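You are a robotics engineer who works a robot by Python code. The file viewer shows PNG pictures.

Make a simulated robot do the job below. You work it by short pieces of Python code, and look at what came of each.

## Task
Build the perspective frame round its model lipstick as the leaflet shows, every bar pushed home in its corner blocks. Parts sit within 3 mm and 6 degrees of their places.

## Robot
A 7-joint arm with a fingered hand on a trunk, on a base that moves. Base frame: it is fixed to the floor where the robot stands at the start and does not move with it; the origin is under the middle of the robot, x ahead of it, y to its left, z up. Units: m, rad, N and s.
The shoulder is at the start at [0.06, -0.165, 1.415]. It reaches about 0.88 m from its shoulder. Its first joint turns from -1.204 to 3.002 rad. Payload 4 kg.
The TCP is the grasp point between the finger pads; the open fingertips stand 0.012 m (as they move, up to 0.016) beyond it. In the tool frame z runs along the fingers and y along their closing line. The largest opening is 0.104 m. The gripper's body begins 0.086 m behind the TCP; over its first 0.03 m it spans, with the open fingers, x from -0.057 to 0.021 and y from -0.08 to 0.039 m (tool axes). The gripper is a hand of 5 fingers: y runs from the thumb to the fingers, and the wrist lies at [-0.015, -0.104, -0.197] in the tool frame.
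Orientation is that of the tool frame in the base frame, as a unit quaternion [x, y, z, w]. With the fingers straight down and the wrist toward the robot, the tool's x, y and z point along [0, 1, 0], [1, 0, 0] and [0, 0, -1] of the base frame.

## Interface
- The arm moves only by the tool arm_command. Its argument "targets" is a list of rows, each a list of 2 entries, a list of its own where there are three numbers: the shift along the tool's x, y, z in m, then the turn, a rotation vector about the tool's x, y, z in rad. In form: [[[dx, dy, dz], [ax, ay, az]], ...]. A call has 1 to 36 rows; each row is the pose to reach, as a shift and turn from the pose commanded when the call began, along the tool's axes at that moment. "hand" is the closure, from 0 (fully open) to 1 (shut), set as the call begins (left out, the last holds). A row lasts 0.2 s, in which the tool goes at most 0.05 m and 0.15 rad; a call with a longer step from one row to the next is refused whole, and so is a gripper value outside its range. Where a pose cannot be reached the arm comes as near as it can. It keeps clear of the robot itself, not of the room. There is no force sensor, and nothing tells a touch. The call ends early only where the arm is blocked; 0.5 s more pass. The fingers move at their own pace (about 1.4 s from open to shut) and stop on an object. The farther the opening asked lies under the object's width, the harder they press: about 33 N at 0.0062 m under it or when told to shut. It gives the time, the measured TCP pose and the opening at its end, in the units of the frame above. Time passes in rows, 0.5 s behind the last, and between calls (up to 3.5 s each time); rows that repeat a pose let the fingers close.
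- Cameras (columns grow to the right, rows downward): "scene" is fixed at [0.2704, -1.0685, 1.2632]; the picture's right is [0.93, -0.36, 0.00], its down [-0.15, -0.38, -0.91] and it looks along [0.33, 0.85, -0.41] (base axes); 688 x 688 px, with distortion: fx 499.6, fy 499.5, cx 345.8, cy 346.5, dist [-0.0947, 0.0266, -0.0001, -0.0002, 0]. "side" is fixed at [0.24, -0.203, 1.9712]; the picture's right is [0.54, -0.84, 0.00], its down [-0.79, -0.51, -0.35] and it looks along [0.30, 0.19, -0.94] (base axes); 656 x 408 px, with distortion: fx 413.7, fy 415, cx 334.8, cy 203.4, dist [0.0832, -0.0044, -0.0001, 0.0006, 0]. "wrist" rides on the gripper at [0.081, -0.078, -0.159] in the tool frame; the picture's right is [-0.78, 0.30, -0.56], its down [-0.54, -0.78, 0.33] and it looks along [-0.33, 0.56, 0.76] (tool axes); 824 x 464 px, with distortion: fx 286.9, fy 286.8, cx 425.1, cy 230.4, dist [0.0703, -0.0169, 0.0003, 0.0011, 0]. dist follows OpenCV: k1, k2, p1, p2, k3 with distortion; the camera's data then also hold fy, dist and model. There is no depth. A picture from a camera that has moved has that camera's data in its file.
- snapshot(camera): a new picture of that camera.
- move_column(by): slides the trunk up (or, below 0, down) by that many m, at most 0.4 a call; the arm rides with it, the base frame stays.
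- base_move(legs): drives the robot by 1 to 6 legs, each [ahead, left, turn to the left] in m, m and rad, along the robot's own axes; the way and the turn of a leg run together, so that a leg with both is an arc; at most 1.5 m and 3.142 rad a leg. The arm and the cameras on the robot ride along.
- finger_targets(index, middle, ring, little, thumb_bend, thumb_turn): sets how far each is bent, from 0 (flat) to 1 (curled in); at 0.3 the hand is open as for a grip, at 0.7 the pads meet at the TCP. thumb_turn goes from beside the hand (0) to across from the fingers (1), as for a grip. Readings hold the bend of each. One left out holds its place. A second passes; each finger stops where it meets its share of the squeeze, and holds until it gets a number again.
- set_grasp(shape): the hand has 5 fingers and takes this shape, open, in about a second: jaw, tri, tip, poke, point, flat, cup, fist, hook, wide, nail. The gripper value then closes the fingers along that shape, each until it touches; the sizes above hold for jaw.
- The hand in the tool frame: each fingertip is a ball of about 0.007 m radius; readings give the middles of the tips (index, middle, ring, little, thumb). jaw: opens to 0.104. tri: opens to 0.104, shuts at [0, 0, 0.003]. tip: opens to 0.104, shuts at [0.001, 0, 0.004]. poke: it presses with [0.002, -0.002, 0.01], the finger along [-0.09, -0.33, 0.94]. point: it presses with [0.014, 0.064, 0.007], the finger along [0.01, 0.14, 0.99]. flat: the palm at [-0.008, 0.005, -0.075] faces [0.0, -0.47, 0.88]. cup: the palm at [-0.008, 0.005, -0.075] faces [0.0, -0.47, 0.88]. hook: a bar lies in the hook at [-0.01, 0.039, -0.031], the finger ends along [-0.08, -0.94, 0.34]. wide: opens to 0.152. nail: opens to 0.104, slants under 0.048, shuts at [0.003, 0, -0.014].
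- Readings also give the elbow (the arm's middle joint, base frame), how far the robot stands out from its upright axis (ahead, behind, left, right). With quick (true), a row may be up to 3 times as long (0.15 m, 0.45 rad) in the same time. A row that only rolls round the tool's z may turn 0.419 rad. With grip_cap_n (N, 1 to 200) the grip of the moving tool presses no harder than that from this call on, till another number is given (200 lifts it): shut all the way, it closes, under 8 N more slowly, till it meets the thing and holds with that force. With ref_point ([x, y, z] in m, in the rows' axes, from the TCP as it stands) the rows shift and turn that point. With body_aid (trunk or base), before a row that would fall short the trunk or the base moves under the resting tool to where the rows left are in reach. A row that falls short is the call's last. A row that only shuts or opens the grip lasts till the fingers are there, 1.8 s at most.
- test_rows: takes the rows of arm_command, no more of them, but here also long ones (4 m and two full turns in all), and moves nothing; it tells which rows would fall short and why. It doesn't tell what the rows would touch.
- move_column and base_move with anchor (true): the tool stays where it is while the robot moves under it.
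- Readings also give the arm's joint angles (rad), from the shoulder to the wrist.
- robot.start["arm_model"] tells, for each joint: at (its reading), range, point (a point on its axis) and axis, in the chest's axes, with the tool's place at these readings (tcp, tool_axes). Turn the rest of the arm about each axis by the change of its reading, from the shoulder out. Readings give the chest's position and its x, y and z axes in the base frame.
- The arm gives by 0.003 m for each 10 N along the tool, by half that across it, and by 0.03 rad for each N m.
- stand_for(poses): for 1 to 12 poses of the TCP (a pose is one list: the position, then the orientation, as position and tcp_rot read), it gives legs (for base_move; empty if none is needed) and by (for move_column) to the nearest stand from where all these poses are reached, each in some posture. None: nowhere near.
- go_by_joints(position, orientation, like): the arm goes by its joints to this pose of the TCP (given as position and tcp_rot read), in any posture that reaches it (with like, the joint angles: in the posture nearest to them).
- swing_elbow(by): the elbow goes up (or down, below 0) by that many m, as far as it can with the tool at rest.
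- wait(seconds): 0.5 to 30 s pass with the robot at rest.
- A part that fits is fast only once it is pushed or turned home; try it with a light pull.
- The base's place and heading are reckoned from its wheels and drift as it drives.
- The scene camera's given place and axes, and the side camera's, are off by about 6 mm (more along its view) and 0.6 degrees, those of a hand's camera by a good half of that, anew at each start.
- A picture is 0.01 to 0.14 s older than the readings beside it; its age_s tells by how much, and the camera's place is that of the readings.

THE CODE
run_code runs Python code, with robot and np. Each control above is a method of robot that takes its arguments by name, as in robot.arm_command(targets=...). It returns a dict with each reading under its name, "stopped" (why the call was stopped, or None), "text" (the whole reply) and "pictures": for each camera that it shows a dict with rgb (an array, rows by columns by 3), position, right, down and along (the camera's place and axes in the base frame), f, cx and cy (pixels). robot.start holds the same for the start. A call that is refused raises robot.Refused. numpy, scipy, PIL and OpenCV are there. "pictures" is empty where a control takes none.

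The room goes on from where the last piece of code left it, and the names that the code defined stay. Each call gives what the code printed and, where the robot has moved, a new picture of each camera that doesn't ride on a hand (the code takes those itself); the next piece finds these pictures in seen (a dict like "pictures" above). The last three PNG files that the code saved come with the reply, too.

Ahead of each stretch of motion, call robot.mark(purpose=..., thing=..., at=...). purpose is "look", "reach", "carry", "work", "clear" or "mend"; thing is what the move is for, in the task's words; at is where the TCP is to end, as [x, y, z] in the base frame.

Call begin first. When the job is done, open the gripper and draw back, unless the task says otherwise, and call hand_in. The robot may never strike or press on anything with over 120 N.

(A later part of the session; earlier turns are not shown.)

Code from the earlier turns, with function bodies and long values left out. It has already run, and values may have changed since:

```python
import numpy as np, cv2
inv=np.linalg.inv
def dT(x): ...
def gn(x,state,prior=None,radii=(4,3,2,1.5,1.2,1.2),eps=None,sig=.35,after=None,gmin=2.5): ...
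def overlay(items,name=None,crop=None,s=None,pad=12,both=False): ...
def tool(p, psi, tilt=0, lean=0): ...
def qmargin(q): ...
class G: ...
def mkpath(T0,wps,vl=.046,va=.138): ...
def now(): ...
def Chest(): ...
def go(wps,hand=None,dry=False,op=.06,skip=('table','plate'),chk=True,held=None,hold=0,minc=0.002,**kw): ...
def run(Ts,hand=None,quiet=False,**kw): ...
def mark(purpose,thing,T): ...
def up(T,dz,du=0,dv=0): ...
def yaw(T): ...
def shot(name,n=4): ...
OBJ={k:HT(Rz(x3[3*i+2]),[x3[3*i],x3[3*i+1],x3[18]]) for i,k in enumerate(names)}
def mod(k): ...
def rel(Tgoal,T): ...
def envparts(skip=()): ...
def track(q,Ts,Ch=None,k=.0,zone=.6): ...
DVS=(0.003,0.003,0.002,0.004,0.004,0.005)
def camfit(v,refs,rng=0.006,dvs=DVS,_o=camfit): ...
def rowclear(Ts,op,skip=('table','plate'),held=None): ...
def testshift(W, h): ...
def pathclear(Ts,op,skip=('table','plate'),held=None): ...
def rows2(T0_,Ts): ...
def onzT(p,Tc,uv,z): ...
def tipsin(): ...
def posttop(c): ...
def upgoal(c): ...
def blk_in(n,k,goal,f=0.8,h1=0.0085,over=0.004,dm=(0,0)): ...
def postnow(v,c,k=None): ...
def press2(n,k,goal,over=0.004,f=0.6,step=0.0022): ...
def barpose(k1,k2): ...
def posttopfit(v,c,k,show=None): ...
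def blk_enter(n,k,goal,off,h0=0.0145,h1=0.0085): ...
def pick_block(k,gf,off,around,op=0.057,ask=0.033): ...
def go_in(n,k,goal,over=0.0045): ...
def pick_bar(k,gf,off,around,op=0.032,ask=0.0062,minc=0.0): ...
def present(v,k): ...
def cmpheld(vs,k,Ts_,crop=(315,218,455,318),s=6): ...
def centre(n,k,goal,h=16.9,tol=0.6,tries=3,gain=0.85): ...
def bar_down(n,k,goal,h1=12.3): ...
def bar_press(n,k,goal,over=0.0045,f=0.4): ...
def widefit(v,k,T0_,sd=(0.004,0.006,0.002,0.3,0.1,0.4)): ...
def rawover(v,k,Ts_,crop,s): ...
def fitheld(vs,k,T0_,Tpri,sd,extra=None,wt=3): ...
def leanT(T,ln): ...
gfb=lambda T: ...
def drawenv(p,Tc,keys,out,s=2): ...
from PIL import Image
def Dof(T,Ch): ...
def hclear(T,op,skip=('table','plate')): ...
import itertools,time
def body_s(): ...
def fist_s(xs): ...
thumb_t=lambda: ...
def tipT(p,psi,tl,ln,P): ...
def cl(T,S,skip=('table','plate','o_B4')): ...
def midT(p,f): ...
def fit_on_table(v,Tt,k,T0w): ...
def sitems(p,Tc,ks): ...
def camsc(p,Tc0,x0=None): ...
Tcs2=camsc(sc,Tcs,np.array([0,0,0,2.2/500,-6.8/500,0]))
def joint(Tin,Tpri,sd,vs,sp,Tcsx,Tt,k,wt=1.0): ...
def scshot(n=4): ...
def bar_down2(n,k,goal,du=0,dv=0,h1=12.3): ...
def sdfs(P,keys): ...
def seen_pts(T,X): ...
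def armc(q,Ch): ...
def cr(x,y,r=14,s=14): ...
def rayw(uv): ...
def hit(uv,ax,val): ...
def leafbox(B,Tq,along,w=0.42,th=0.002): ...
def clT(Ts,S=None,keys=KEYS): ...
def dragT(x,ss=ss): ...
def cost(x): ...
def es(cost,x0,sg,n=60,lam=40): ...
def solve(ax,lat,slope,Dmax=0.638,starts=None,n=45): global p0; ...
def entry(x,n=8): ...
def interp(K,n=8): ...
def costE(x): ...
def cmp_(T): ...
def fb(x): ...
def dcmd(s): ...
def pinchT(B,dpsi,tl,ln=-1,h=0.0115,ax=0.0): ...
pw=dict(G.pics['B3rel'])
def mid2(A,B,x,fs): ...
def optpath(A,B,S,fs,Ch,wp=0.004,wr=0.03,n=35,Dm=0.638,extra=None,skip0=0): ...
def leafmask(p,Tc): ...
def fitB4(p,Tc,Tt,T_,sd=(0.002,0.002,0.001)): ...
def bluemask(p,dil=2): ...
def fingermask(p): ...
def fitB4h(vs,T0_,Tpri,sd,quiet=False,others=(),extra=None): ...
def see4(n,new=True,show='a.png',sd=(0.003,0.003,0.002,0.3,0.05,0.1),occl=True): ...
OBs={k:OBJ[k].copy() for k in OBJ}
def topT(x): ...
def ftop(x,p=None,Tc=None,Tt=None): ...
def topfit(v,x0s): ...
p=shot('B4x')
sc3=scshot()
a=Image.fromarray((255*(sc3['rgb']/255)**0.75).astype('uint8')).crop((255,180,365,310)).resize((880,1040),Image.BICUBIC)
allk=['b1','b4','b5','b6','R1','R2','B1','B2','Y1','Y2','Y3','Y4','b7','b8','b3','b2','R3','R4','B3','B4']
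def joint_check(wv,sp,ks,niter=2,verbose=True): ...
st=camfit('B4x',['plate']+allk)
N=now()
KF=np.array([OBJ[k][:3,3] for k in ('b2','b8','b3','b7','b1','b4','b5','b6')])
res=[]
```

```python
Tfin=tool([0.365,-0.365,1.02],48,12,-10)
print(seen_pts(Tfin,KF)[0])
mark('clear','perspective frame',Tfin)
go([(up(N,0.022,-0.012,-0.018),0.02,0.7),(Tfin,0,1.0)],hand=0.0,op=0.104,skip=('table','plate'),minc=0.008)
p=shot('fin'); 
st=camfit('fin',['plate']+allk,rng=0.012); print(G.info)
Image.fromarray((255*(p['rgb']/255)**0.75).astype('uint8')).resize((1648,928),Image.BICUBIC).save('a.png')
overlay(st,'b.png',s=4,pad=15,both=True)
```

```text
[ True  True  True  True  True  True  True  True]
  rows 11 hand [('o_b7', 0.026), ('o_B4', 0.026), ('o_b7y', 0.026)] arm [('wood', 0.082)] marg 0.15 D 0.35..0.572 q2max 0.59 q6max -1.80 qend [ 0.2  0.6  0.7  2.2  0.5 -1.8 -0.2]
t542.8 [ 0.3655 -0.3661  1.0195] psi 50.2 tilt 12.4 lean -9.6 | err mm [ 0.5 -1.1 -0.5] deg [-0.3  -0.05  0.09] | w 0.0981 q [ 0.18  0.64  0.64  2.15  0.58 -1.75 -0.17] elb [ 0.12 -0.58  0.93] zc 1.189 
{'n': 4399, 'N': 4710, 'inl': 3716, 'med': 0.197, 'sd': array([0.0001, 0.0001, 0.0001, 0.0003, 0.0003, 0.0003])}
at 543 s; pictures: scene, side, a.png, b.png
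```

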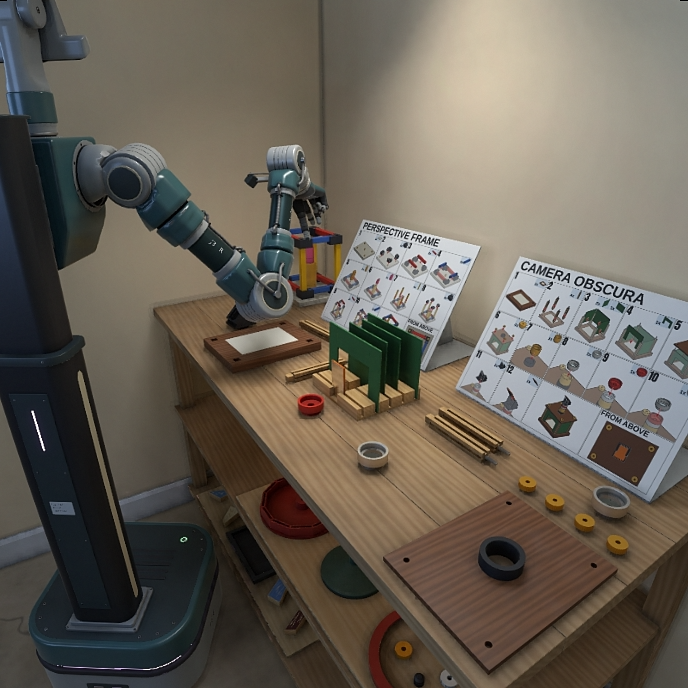

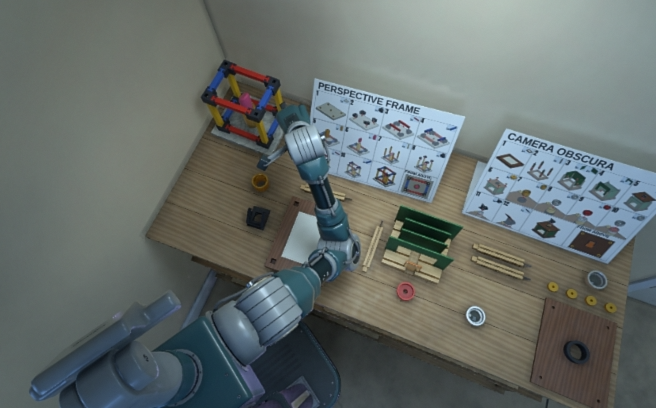

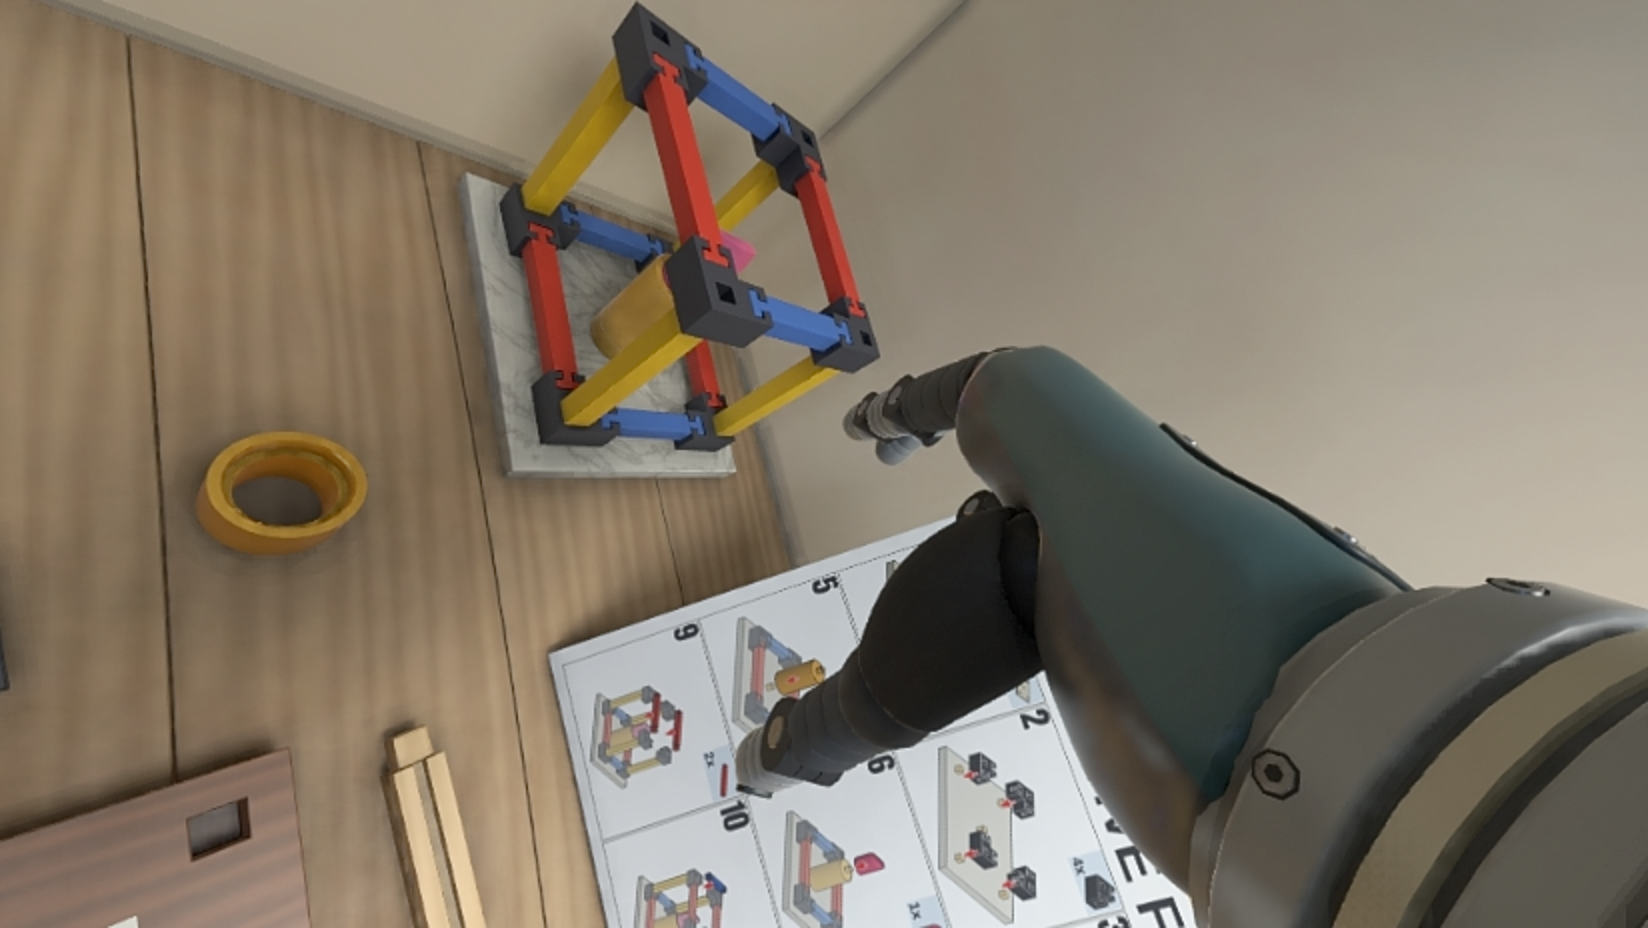

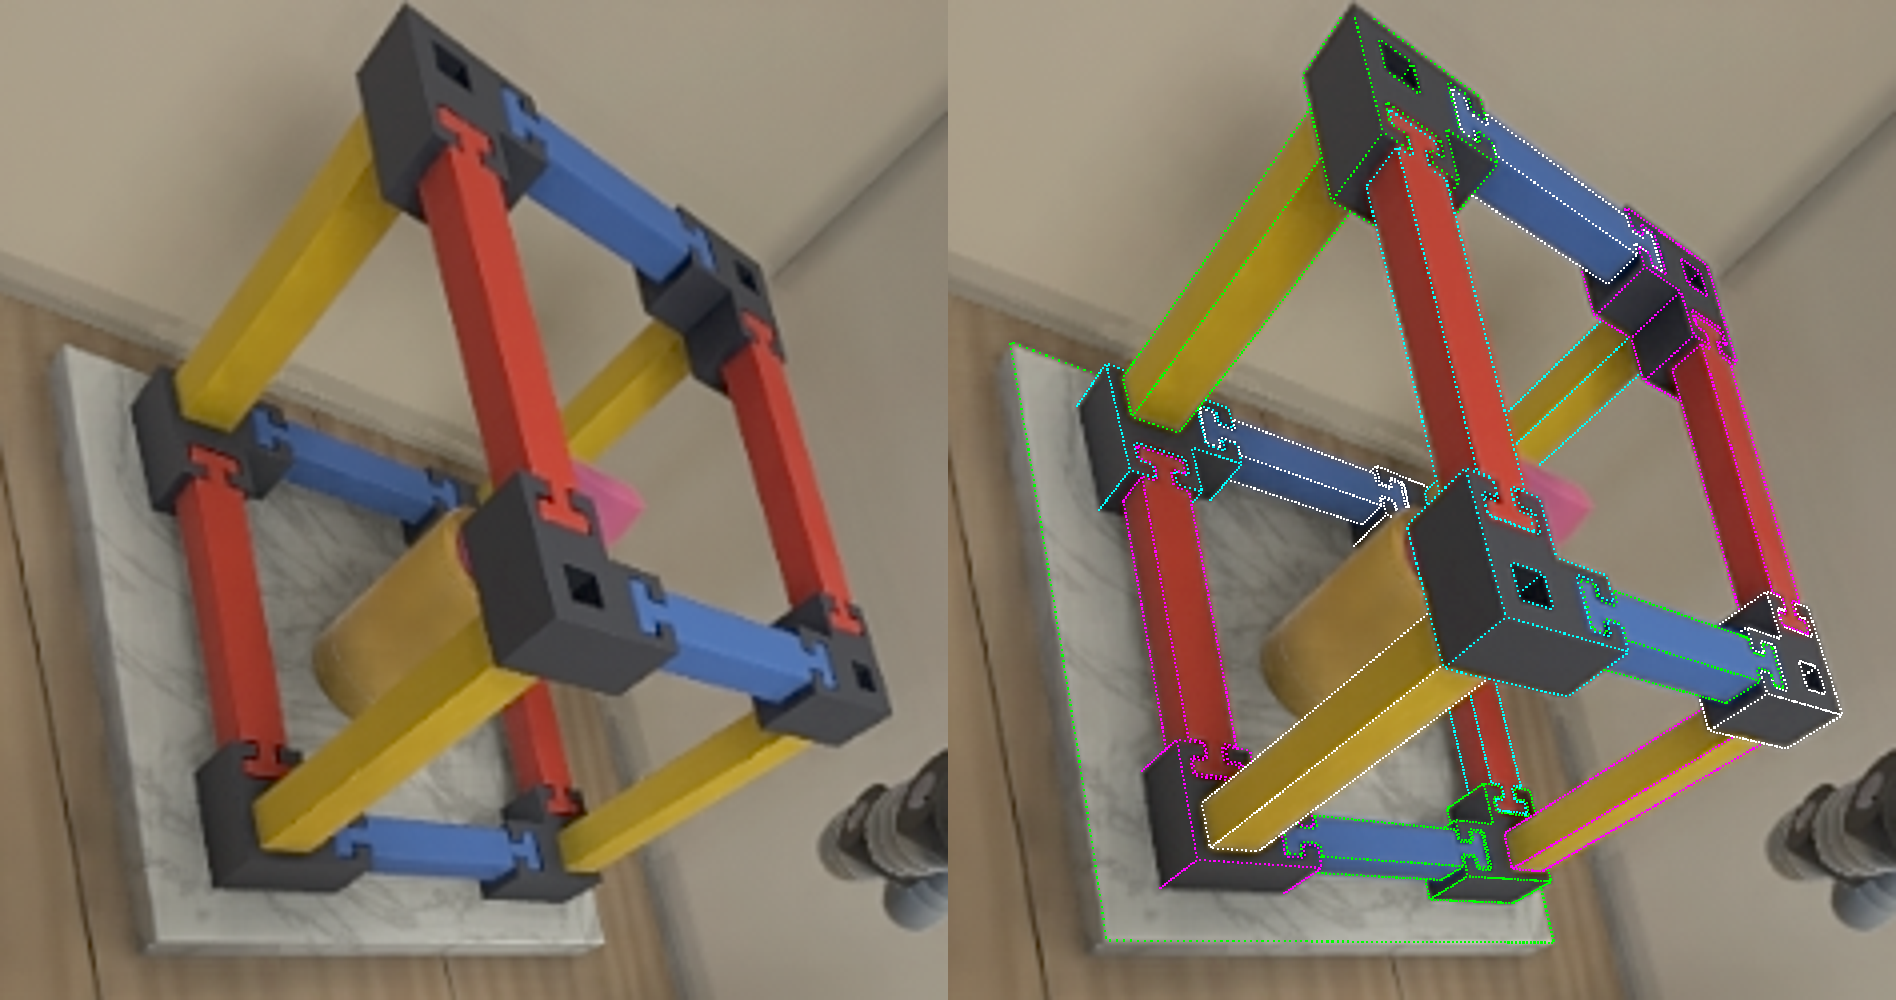

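```python
joint_check(['B4x','fin'],sc3,allk,niter=3,verbose=False)
Pl=OBJ['plate']; print(np.round(Pl[:3,3],4),yaw(Pl))
for k in allk+[k for k in ('case','tip') if k in OBJ]:
    M=inv(Pl)@OBJ[k]
    tiltz=np.degrees(np.arccos(min(1,abs(M[2,2])))); yw=(yaw(M)+45)%90-45
    print(k,np.round(M[:3,3]*1000,1),'tilt %.1f yaw %.1f'%(tiltz,yw))
s0=robot.start['pictures']
sd_=robot.snapshot(camera='side')['pictures']['side']['rgb']; sc_=robot.snapshot(camera='scene')['pictures']['scene']['rgb']
a=np.vstack([s0['side']['rgb'][40:408,130:656],sd_[40:408,130:656]]); Image.fromarray(a).resize((a.shape[1]*2,a.shape[0]*2),Image.BICUBIC).save('a.png')
b=np.hstack([s0['scene']['rgb'][200:688,140:688],sc_[200:688,140:688]]); Image.fromarray(b).resize((int(b.shape[1]*1.6),int(b.shape[0]*1.6)),Image.BICUBIC).save('b.png')
pf=G.pics['B4x']; stx=camfit('B4x',['plate']+allk)
try:
    overlay([dict(p=pf,Tc=stx[0]['Tc'],m=mod(k),T=OBJ[k],caps=[],mask=None,others=()) for k in ('case','tip')],'c.png',s=5,pad=20,both=True)
except Exception as e: print(e)
```

```text
[ 0.4698 -0.1412  0.777 ] -1.6976678461087442
b1 [-59.6  80.5  25.3] tilt 0.7 yaw 1.6
b4 [-59.8 -80.1  25.9] tilt 0.2 yaw 0.2
b5 [60.5 80.  25.6] tilt 0.3 yaw -1.8
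b6 [ 60.  -80.1  26.1] tilt 0.4 yaw -0.1
R1 [60.1 -0.1 25.4] tilt 0.3 yaw 0.3
R2 [-59.6   0.   25.5] tilt 0.6 yaw -0.5
B1 [-0.2 80.9 25.9] tilt 0.8 yaw -0.1
B2 [ -0.6 -80.1  25.5] tilt 2.3 yaw -0.3
Y1 [59.4 79.7 92.4] tilt 0.1 yaw -2.1
Y2 [ 59.6 -80.2  91.2] tilt 0.3 yaw -0.1
Y3 [-59.4 -79.6  90.4] tilt 0.4 yaw -0.3
Y4 [-59.4  81.   90.3] tilt 0.1 yaw 0.7
b7 [-59.8 -79.8 181.5] tilt 0.5 yaw 0.1
b8 [ 59.8  79.6 182. ] tilt 0.5 yaw -0.8
b3 [ 60.  -79.8 181.7] tilt 0.7 yaw -0.2
b2 [-59.9  80.  181.5] tilt 0.8 yaw -0.8
R3 [-60.   -0.3 181.2] tilt 0.3 yaw 0.5
R4 [ 59.9  -0.6 181.4] tilt 0.4 yaw 0.4
B3 [ -0.1  79.8 181.6] tilt 0.5 yaw -0.3
B4 [  0.  -79.6 181.4] tilt 0.7 yaw 0.1
case [-0.3 -0.5 87.5] tilt 0.0 yaw 1.7
tip [-0.3 -0.5 87.8] tilt 0.0 yaw -0.0
at 543 s; pictures: a.png, b.png, c.png
```

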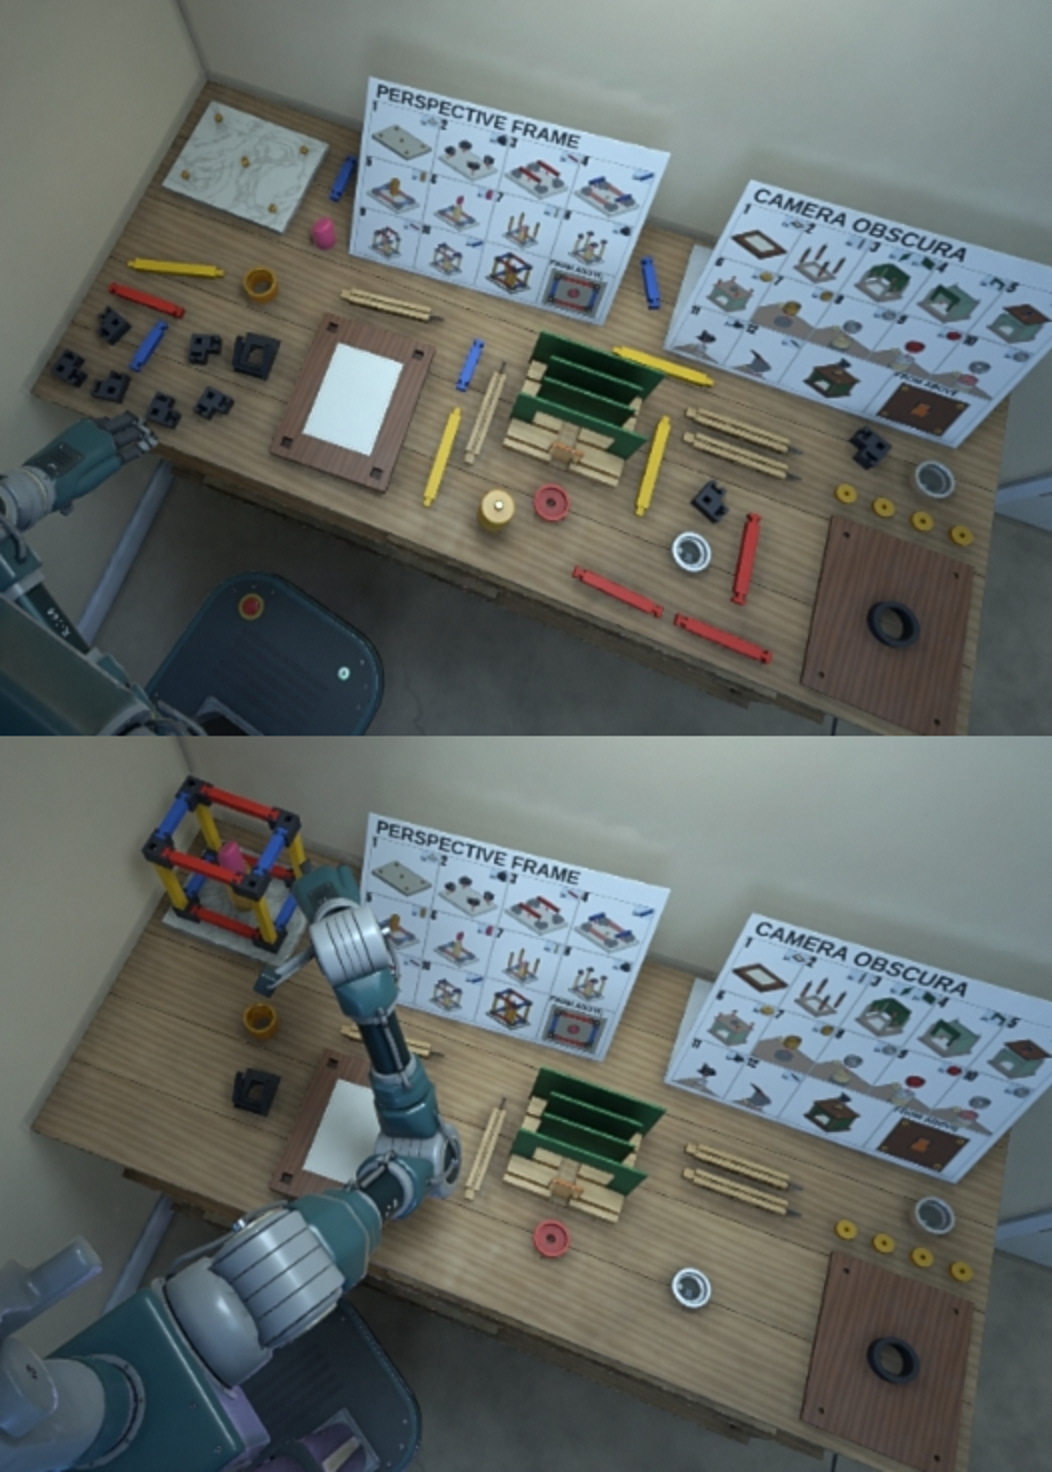

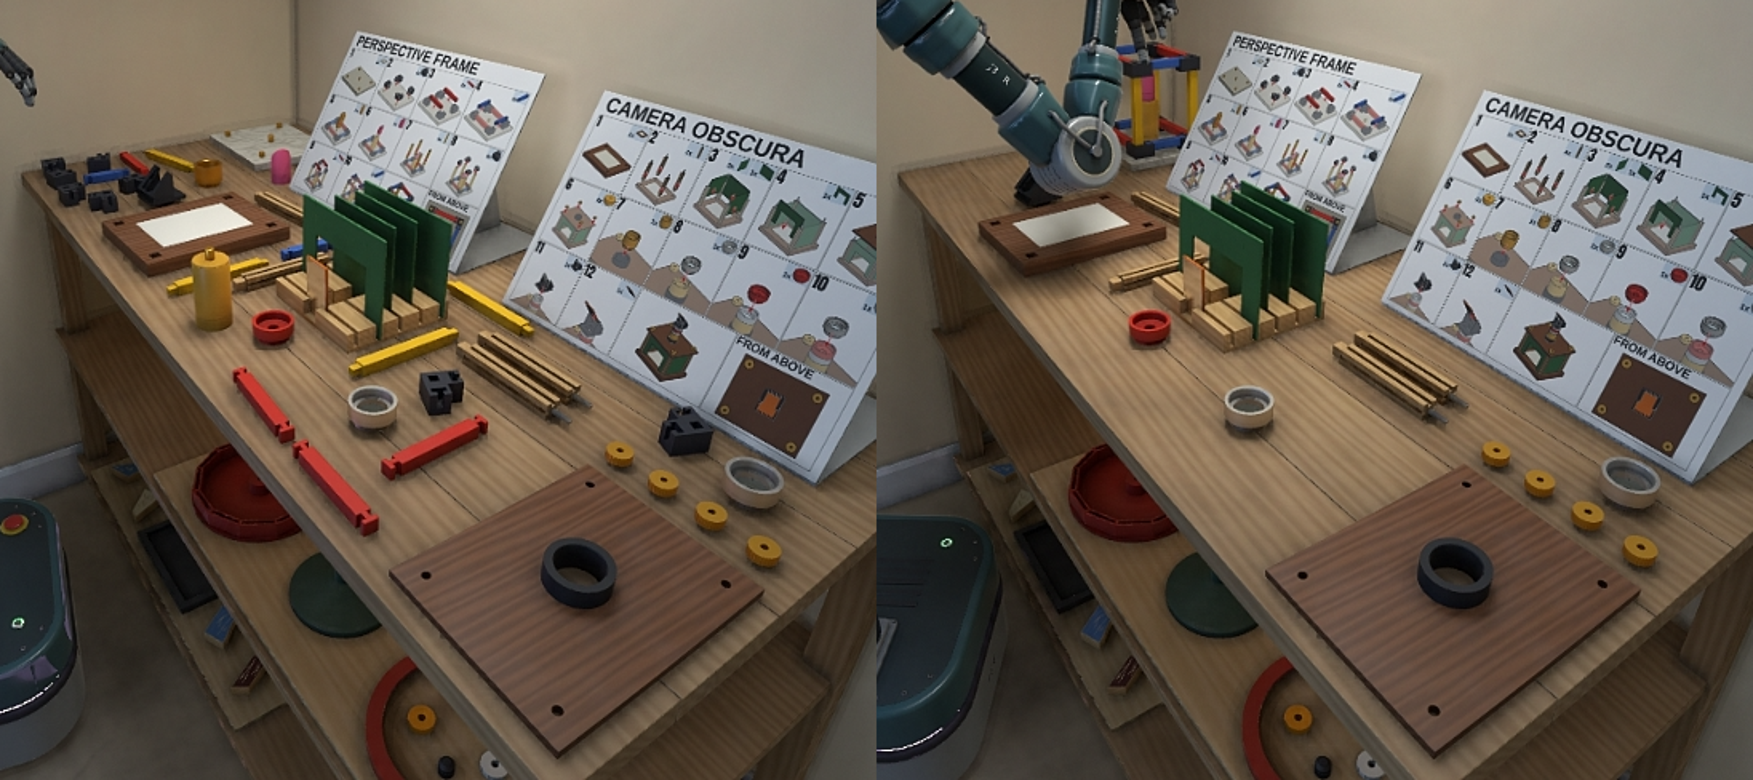

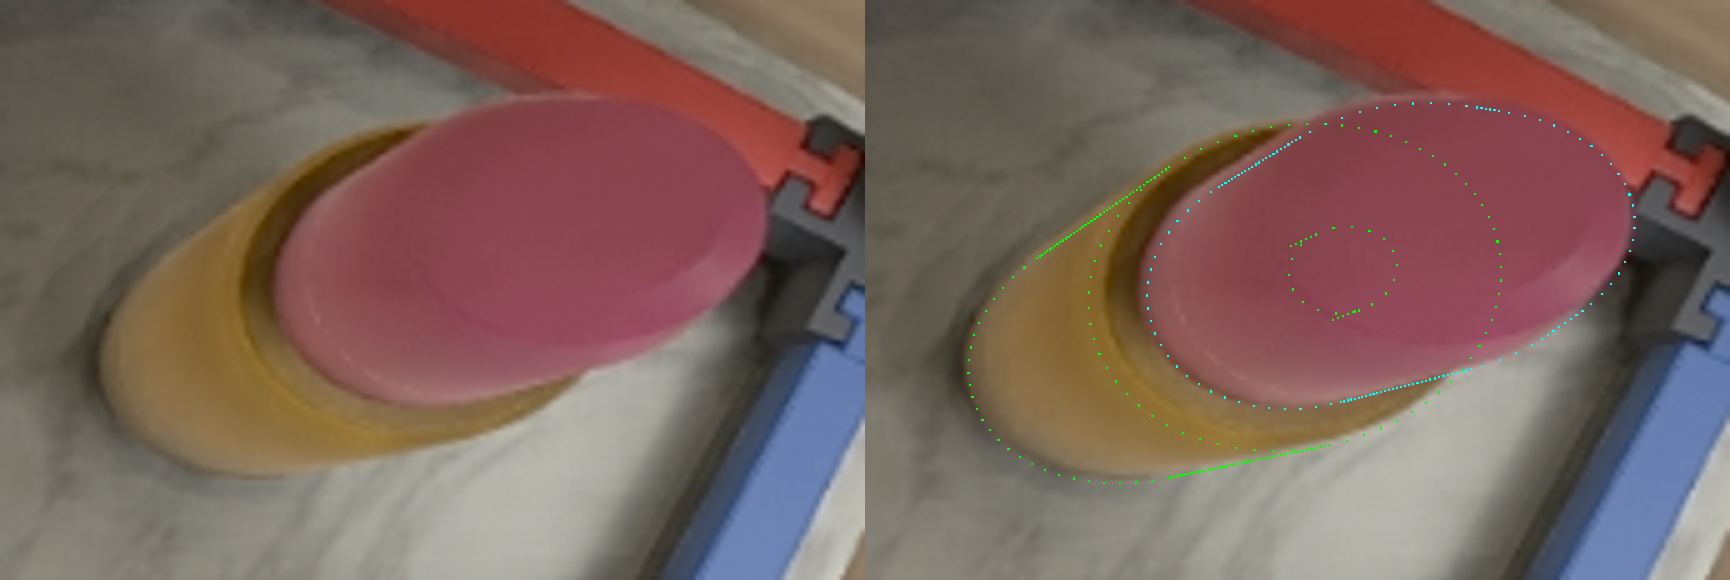

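Request:
hand_in()

```text
Handed in.
```

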